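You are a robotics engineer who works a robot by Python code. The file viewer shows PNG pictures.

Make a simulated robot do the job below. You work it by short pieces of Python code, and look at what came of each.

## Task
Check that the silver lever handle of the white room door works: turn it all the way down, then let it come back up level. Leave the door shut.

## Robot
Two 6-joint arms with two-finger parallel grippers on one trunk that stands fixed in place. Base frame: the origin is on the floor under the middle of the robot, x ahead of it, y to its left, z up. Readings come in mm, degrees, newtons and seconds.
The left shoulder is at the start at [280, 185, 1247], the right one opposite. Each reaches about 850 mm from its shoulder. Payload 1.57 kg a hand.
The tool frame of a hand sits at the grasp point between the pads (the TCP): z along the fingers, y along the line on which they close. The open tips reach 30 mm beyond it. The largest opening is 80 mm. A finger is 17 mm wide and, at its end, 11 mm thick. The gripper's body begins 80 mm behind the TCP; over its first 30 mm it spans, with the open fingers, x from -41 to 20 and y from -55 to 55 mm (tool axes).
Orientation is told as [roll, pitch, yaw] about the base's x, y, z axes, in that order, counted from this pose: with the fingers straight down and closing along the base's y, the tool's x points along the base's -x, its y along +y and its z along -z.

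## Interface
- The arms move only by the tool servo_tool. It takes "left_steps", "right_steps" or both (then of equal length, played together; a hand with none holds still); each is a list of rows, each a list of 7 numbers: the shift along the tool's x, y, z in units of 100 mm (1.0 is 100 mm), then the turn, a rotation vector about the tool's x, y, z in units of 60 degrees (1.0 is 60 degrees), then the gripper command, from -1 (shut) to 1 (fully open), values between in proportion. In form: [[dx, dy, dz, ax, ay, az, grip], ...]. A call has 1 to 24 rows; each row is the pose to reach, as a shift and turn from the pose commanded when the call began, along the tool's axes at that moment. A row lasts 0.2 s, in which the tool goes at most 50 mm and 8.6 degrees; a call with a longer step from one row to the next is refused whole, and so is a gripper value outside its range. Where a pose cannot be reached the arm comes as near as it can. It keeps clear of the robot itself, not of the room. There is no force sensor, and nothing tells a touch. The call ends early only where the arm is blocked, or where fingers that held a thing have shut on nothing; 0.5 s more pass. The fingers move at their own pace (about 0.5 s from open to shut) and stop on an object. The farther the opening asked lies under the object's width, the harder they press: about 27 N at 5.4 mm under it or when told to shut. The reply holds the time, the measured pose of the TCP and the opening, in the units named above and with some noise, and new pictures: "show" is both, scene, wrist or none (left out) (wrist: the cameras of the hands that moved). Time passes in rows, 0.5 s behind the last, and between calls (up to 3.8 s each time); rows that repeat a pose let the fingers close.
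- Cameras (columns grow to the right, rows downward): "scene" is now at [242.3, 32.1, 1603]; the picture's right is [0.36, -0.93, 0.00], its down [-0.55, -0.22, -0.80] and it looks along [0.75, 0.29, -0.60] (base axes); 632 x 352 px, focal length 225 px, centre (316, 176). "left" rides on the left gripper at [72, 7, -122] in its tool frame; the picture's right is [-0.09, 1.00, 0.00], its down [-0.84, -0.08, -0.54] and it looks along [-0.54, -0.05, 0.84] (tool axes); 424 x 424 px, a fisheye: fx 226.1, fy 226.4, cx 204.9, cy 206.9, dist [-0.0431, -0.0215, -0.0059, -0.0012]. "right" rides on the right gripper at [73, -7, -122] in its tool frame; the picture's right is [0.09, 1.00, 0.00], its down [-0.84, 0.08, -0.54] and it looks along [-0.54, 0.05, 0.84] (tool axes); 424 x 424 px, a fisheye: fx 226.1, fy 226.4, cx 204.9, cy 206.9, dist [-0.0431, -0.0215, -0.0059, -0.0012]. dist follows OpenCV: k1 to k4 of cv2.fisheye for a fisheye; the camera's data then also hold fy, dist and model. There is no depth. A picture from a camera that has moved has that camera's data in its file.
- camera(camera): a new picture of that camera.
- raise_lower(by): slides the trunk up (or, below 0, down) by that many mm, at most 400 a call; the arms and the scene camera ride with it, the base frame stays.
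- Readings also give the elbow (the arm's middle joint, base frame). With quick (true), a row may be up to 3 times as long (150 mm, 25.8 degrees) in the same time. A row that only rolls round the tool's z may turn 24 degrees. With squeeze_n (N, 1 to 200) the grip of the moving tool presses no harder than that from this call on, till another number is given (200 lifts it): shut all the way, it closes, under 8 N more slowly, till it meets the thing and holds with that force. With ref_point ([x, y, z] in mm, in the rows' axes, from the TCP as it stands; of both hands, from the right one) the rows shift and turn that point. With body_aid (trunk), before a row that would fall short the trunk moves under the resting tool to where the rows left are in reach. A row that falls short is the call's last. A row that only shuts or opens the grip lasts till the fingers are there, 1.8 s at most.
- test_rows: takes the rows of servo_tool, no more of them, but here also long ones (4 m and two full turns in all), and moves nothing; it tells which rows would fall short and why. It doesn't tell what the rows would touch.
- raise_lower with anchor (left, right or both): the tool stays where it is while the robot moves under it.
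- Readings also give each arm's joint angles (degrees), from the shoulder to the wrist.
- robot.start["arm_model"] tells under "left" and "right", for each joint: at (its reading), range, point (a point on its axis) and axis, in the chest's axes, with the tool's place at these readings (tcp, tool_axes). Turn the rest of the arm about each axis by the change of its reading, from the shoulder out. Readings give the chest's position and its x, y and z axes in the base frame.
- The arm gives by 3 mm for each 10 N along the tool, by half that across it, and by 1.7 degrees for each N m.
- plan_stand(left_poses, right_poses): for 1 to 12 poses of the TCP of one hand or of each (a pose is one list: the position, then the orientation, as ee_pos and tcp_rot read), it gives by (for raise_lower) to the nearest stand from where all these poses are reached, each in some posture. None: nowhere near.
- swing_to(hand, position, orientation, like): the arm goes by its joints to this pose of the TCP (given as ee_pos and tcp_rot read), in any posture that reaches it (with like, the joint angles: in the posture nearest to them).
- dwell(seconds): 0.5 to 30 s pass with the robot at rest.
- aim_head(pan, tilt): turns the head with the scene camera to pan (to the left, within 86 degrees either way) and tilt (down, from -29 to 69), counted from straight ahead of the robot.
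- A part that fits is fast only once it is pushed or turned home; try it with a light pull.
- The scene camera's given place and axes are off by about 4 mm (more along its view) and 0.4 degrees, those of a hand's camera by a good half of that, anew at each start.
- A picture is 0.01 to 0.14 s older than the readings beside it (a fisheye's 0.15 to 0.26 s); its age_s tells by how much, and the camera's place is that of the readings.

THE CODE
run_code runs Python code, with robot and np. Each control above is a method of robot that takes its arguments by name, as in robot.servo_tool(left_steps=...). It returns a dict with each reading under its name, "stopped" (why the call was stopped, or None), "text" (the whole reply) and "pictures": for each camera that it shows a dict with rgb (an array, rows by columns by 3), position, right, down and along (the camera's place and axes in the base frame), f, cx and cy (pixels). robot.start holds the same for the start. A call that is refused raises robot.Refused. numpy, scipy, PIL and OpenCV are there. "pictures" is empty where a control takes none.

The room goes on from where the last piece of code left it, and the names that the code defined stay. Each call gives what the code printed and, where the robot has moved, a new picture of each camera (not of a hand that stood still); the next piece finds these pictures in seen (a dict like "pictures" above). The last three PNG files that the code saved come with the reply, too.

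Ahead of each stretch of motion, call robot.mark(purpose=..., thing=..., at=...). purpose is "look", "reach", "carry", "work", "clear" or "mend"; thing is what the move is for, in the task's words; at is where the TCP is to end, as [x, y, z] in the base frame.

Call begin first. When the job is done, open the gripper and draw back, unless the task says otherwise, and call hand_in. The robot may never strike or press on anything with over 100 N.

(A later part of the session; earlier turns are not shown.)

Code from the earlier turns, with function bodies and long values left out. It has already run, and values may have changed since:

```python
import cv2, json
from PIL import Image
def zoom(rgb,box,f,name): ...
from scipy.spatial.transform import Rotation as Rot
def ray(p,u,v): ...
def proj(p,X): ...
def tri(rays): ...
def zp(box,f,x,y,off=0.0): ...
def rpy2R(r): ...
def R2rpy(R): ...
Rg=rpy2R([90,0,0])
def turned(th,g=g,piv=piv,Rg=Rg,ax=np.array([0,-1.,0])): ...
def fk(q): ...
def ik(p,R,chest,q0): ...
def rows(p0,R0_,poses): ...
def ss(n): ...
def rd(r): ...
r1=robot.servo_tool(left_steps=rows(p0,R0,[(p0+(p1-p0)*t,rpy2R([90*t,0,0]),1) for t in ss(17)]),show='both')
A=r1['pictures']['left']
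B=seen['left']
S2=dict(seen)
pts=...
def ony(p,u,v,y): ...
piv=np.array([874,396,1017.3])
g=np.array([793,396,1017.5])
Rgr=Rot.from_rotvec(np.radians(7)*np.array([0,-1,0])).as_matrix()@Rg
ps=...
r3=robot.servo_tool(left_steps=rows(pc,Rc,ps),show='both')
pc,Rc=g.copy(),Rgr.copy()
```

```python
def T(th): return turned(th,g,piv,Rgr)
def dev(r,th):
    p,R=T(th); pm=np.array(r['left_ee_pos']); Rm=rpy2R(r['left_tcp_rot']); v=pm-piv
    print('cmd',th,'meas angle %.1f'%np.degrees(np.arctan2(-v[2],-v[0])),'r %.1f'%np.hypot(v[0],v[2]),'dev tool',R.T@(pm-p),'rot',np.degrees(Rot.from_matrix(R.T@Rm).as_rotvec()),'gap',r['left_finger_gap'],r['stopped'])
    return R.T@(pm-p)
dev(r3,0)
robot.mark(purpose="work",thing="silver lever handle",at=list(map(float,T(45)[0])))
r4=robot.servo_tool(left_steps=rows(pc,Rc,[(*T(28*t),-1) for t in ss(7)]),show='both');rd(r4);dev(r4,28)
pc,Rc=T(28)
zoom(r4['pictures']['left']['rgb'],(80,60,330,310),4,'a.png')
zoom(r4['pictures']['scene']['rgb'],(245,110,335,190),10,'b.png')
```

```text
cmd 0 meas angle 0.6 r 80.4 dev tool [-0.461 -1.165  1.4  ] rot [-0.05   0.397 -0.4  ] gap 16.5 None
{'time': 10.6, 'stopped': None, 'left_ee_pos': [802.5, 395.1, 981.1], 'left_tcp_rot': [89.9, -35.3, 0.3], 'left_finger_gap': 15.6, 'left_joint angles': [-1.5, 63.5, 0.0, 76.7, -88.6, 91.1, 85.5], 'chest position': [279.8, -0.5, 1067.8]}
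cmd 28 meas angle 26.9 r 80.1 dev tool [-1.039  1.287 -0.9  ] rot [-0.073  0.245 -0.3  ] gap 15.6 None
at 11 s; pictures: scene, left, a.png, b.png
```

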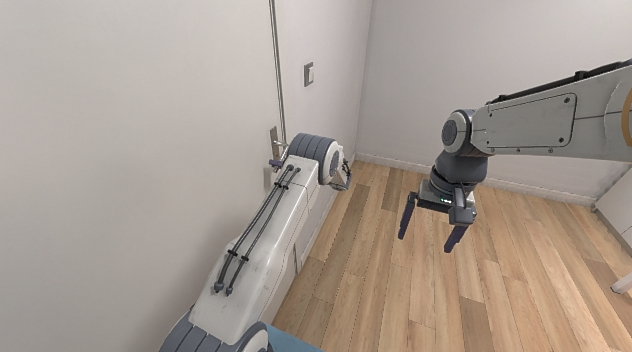

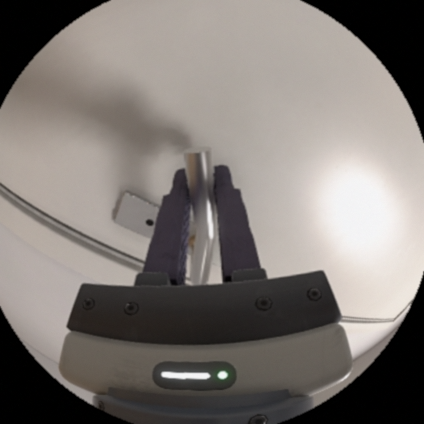

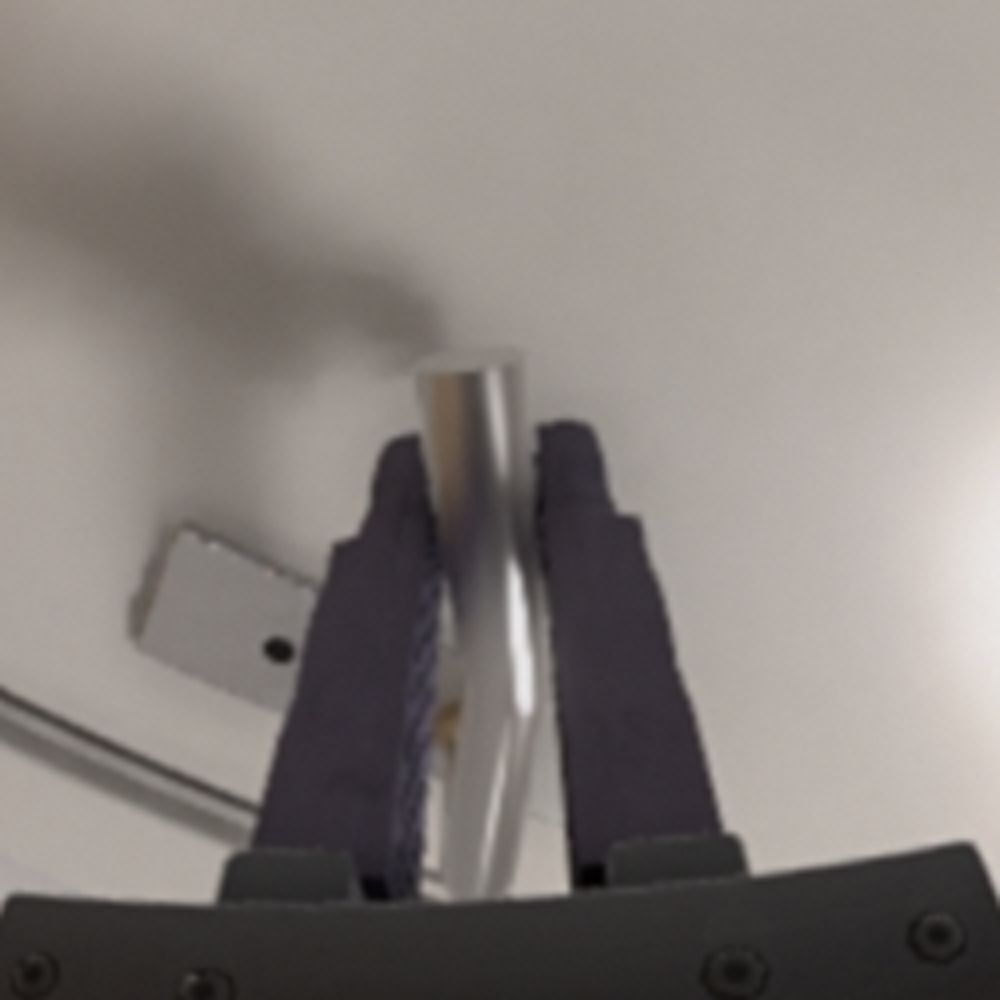

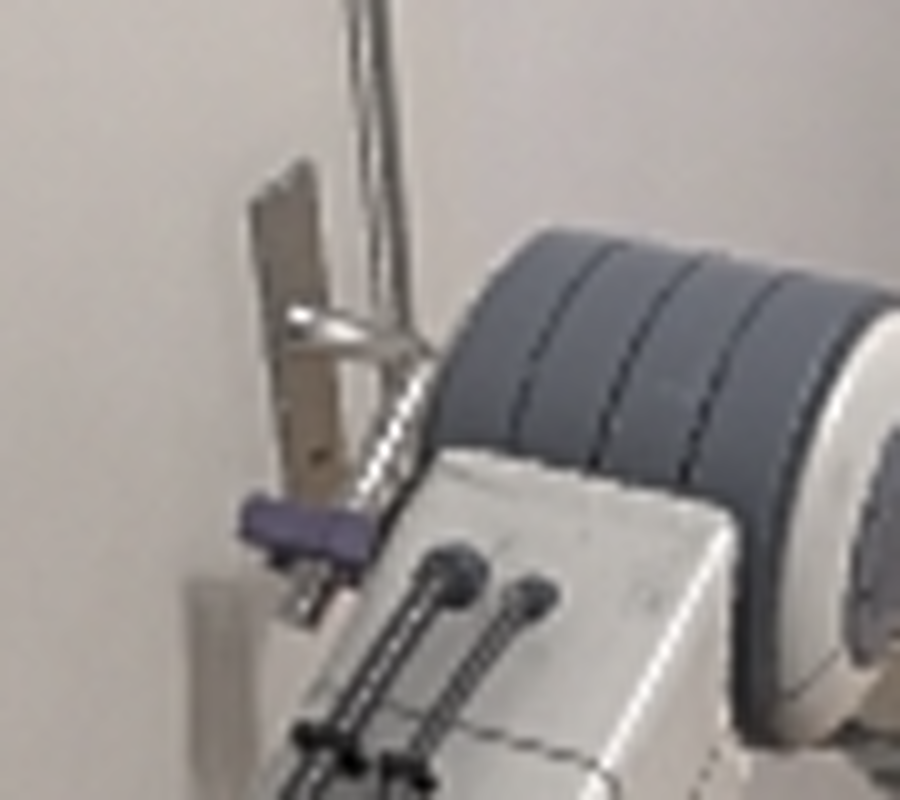

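```python
th=28; log=[]
while th<58:
    r=robot.servo_tool(left_steps=rows(pc,Rc,[(*T(th+2.5),-1),(*T(th+5),-1)]),show='wrist'); th+=5; pc,Rc=T(th)
    d=dev(r,th); log.append((th,r))
    if r['stopped'] or d[1]>3.6 or r['left_finger_gap']>17.5: break
rd(r)
zoom(r['pictures']['left']['rgb'],(80,60,330,310),4,'a.png')
```

```text
cmd 33 meas angle 31.8 r 80.2 dev tool [-1.014  1.3   -0.2  ] rot [-0.029  0.153 -0.2  ] gap 15.6 None
cmd 38 meas angle 37.3 r 80.3 dev tool [-0.752  0.678 -0.8  ] rot [ 0.158  0.141 -0.1  ] gap 15.6 None
cmd 43 meas angle 40.0 r 80.6 dev tool [-1.031  3.899 -0.8  ] rot [-0.424 -0.069  1.   ] gap 15.6 None
{'time': 13.3, 'stopped': None, 'left_ee_pos': [812.3, 395.2, 965.5], 'left_tcp_rot': [90.5, -49.0, -0.1], 'left_finger_gap': 15.6, 'left_joint angles': [-1.5, 67.5, 0.0, 71.6, -88.8, 91.4, 97.9], 'chest position': [279.2, 0.5, 1067.9]}
at 13 s; pictures: scene, left, a.png
```

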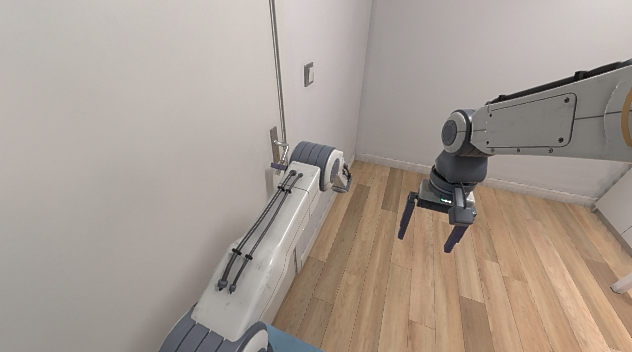

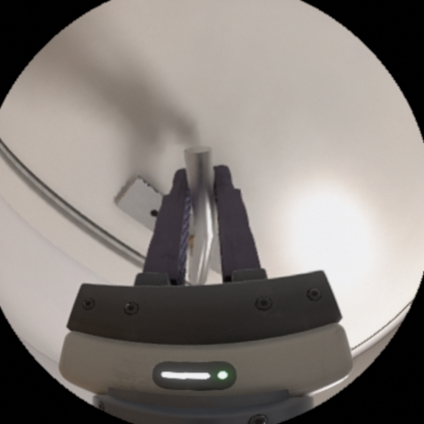

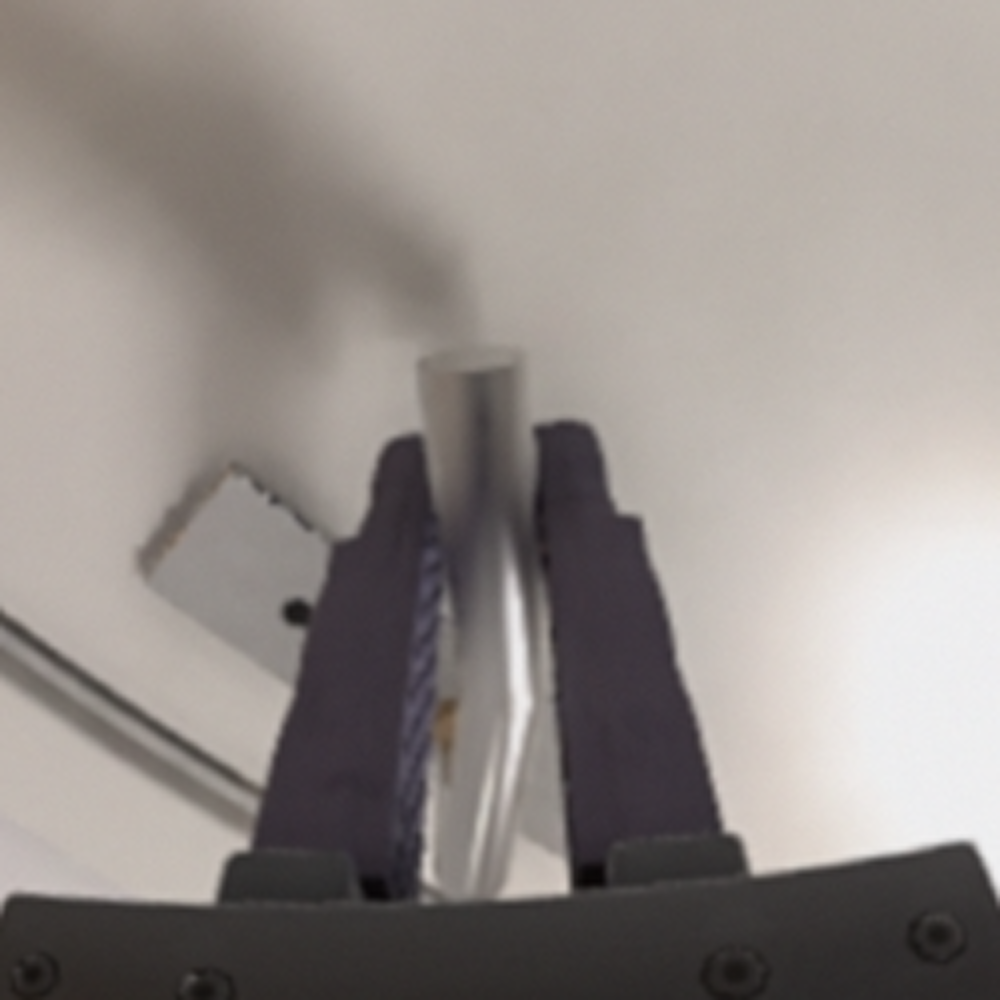

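```python
r=robot.servo_tool(left_steps=rows(pc,Rc,[(*T(45),-1)]),show='both'); th=45; pc,Rc=T(th)
dev(r,th); log.append((th,r)); rd(r)
zoom(r['pictures']['left']['rgb'],(80,60,330,310),4,'a.png')
zoom(r['pictures']['scene']['rgb'],(245,110,335,190),10,'b.png')
```

```text
cmd 45 meas angle 40.0 r 80.3 dev tool [-1.847  6.625 -0.8  ] rot [-0.522 -0.07   1.4  ] gap 16.0 None
{'time': 13.8, 'stopped': None, 'left_ee_pos': [812.5, 395.2, 965.7], 'left_tcp_rot': [90.6, -50.6, -0.1], 'left_finger_gap': 16.0, 'left_joint angles': [-1.5, 67.5, 0.0, 71.5, -88.9, 91.4, 99.7], 'chest position': [279.0, 0.5, 1068.0]}
at 14 s; pictures: scene, a.png, b.png
```

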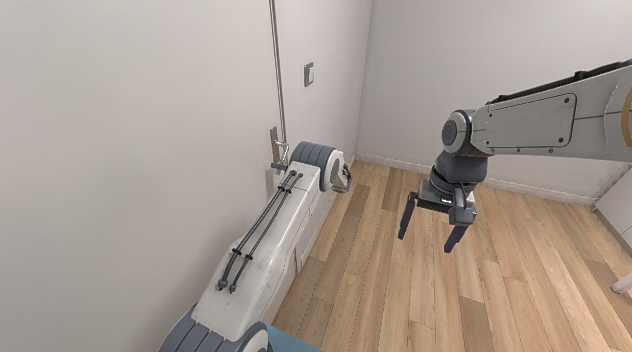

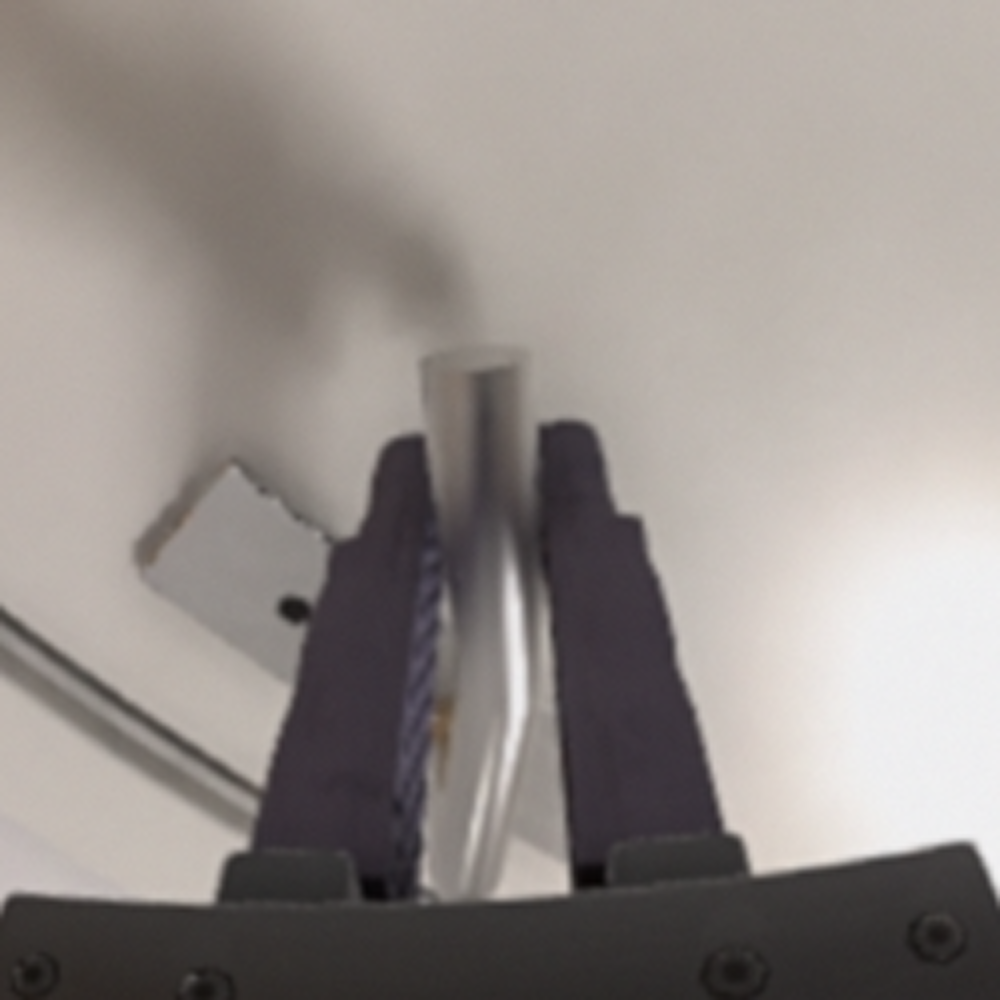

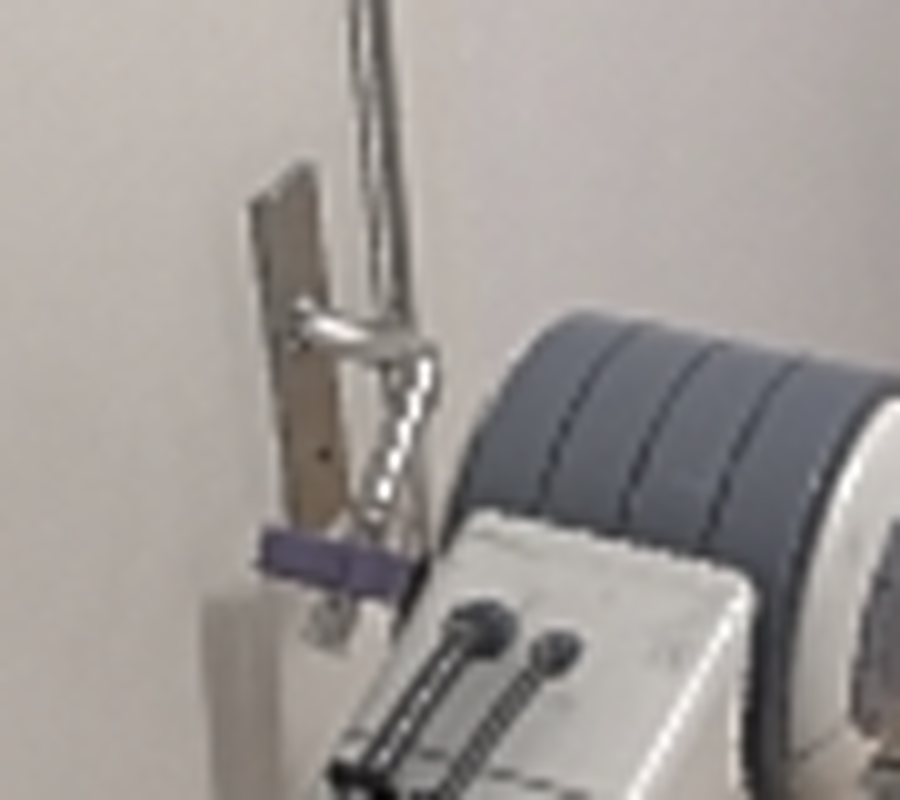

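```python
robot.mark(purpose="work",thing="silver lever handle",at=list(map(float,g)))
r5=robot.servo_tool(left_steps=rows(pc,Rc,[(*T(45*(1-t)),-1) for t in ss(10)]),show='wrist');rd(r5);d=dev(r5,0)
pc,Rc=T(0)
if r5['stopped'] is None and np.linalg.norm(d)<4:
    e=np.array([793,285,1017.5])
    robot.mark(purpose="clear",thing="silver lever handle",at=list(map(float,e)))
    r6=robot.servo_tool(left_steps=rows(pc,Rc,[(pc,Rc,0.2)]+[(pc+(e-pc)*t,Rc,1) for t in ss(6)]),show='both');rd(r6)
    pc=e
    C=r6['pictures']['left']
    im=cv2.resize(np.ascontiguousarray(C['rgb'][100:235,138:273]),None,fx=8,fy=8,interpolation=cv2.INTER_CUBIC)
    for u,v in proj(C,[[761.2,399.7,1013.6],[818,395.6,1021],[874.1,401.1,1016.9],[855.9,451,1075]]):
        cv2.circle(im,(int((u+.5-138)*8),int((v+.5-100)*8)),6,(255,0,0),2)
    Image.fromarray(im).save('a.png')
    zoom(np.hstack([S2['scene']['rgb'][100:190,255:315],r6['pictures']['scene']['rgb'][100:190,255:315]]),(0,0,120,90),10,'b.png')
```

```text
{'time': 16.3, 'stopped': None, 'left_ee_pos': [793.1, 396.3, 1019.3], 'left_tcp_rot': [90.2, -7.9, -0.3], 'left_finger_gap': 15.9, 'left_joint angles': [-1.5, 57.0, 0.0, 82.2, -89.1, 90.9, 57.2], 'chest position': [279.6, 0.6, 1067.7]}
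cmd 0 meas angle -1.4 r 80.9 dev tool [-0.319  1.774  0.3  ] rot [-0.161 -0.296 -0.901] gap 15.9 None
{'time': 18.4, 'stopped': None, 'left_ee_pos': [792.9, 285.0, 1017.6], 'left_tcp_rot': [90.3, -6.9, -0.3], 'left_finger_gap': 79.7, 'left_joint angles': [-13.7, 59.5, 0.0, 77.2, -80.3, 99.4, 54.5], 'chest position': [280.0, 0.3, 1068.1]}
at 18 s; pictures: scene, left, a.png, b.png
```

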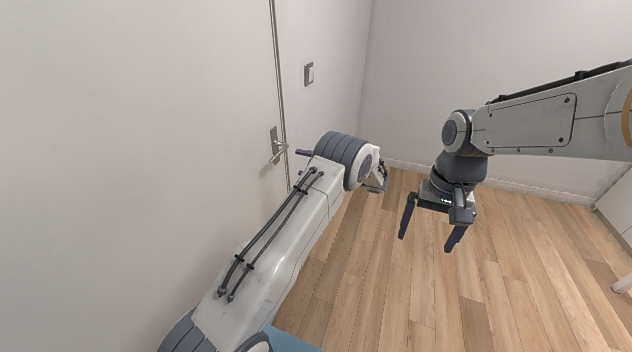

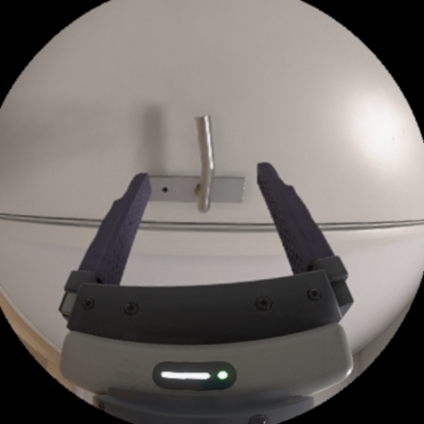

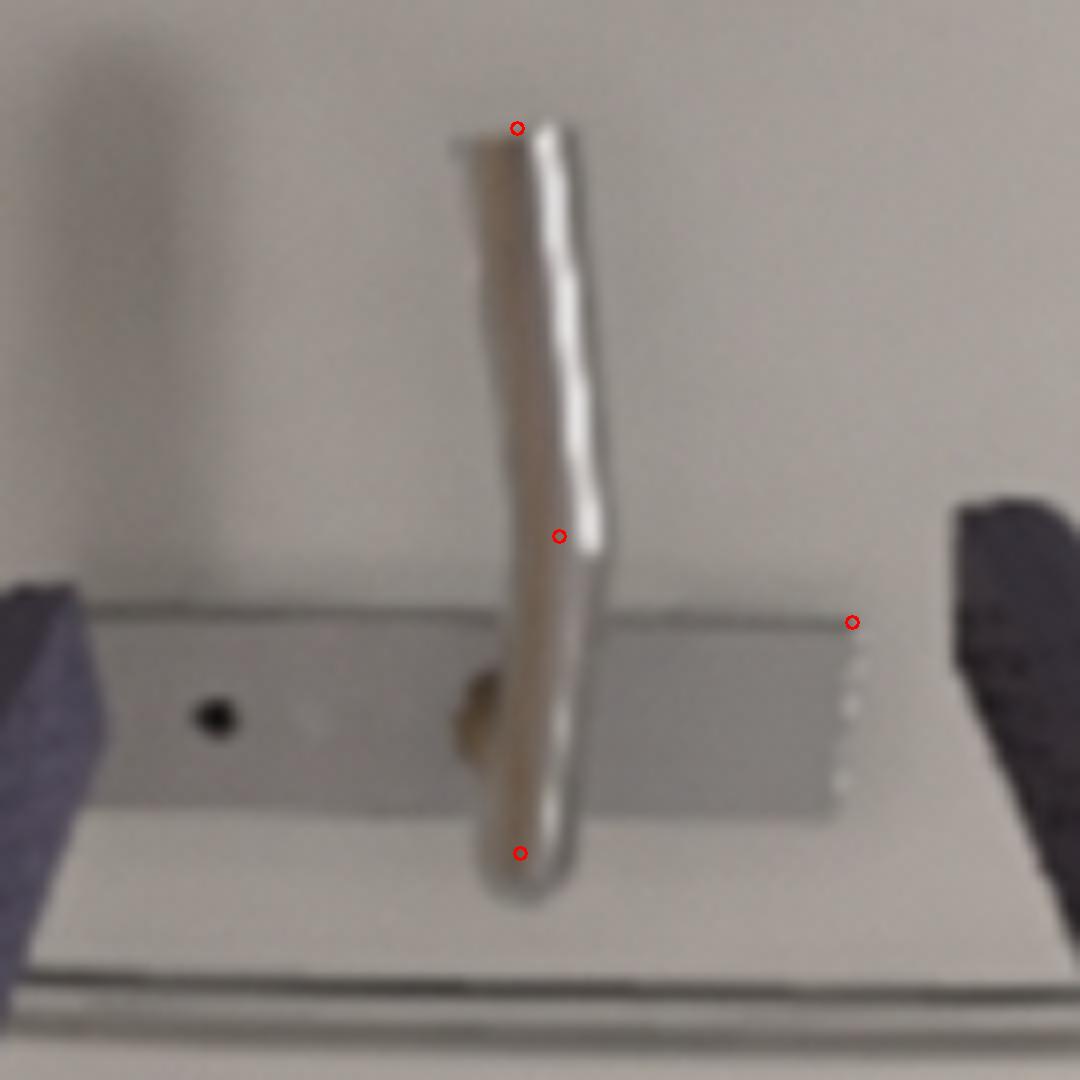

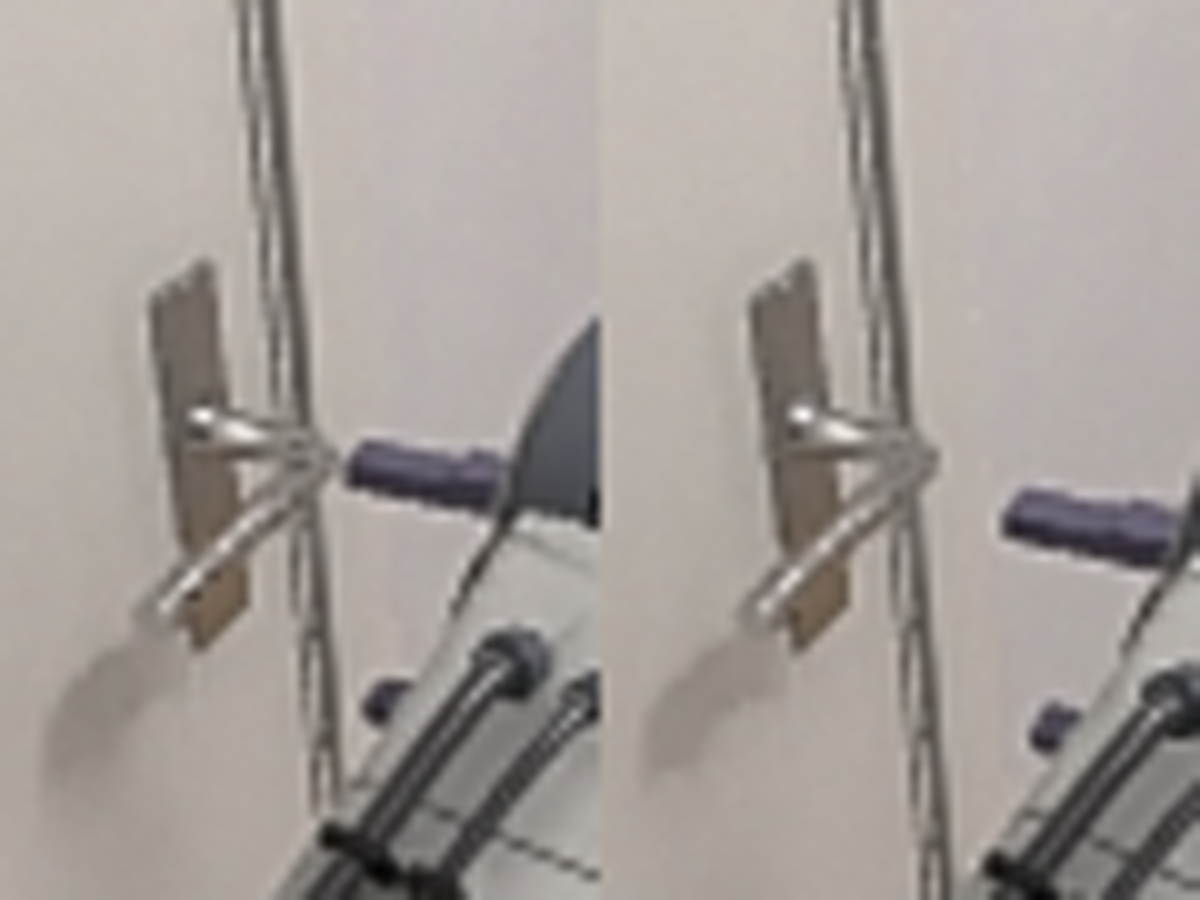

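Request:
hand_in()

```text
Handed in.
```

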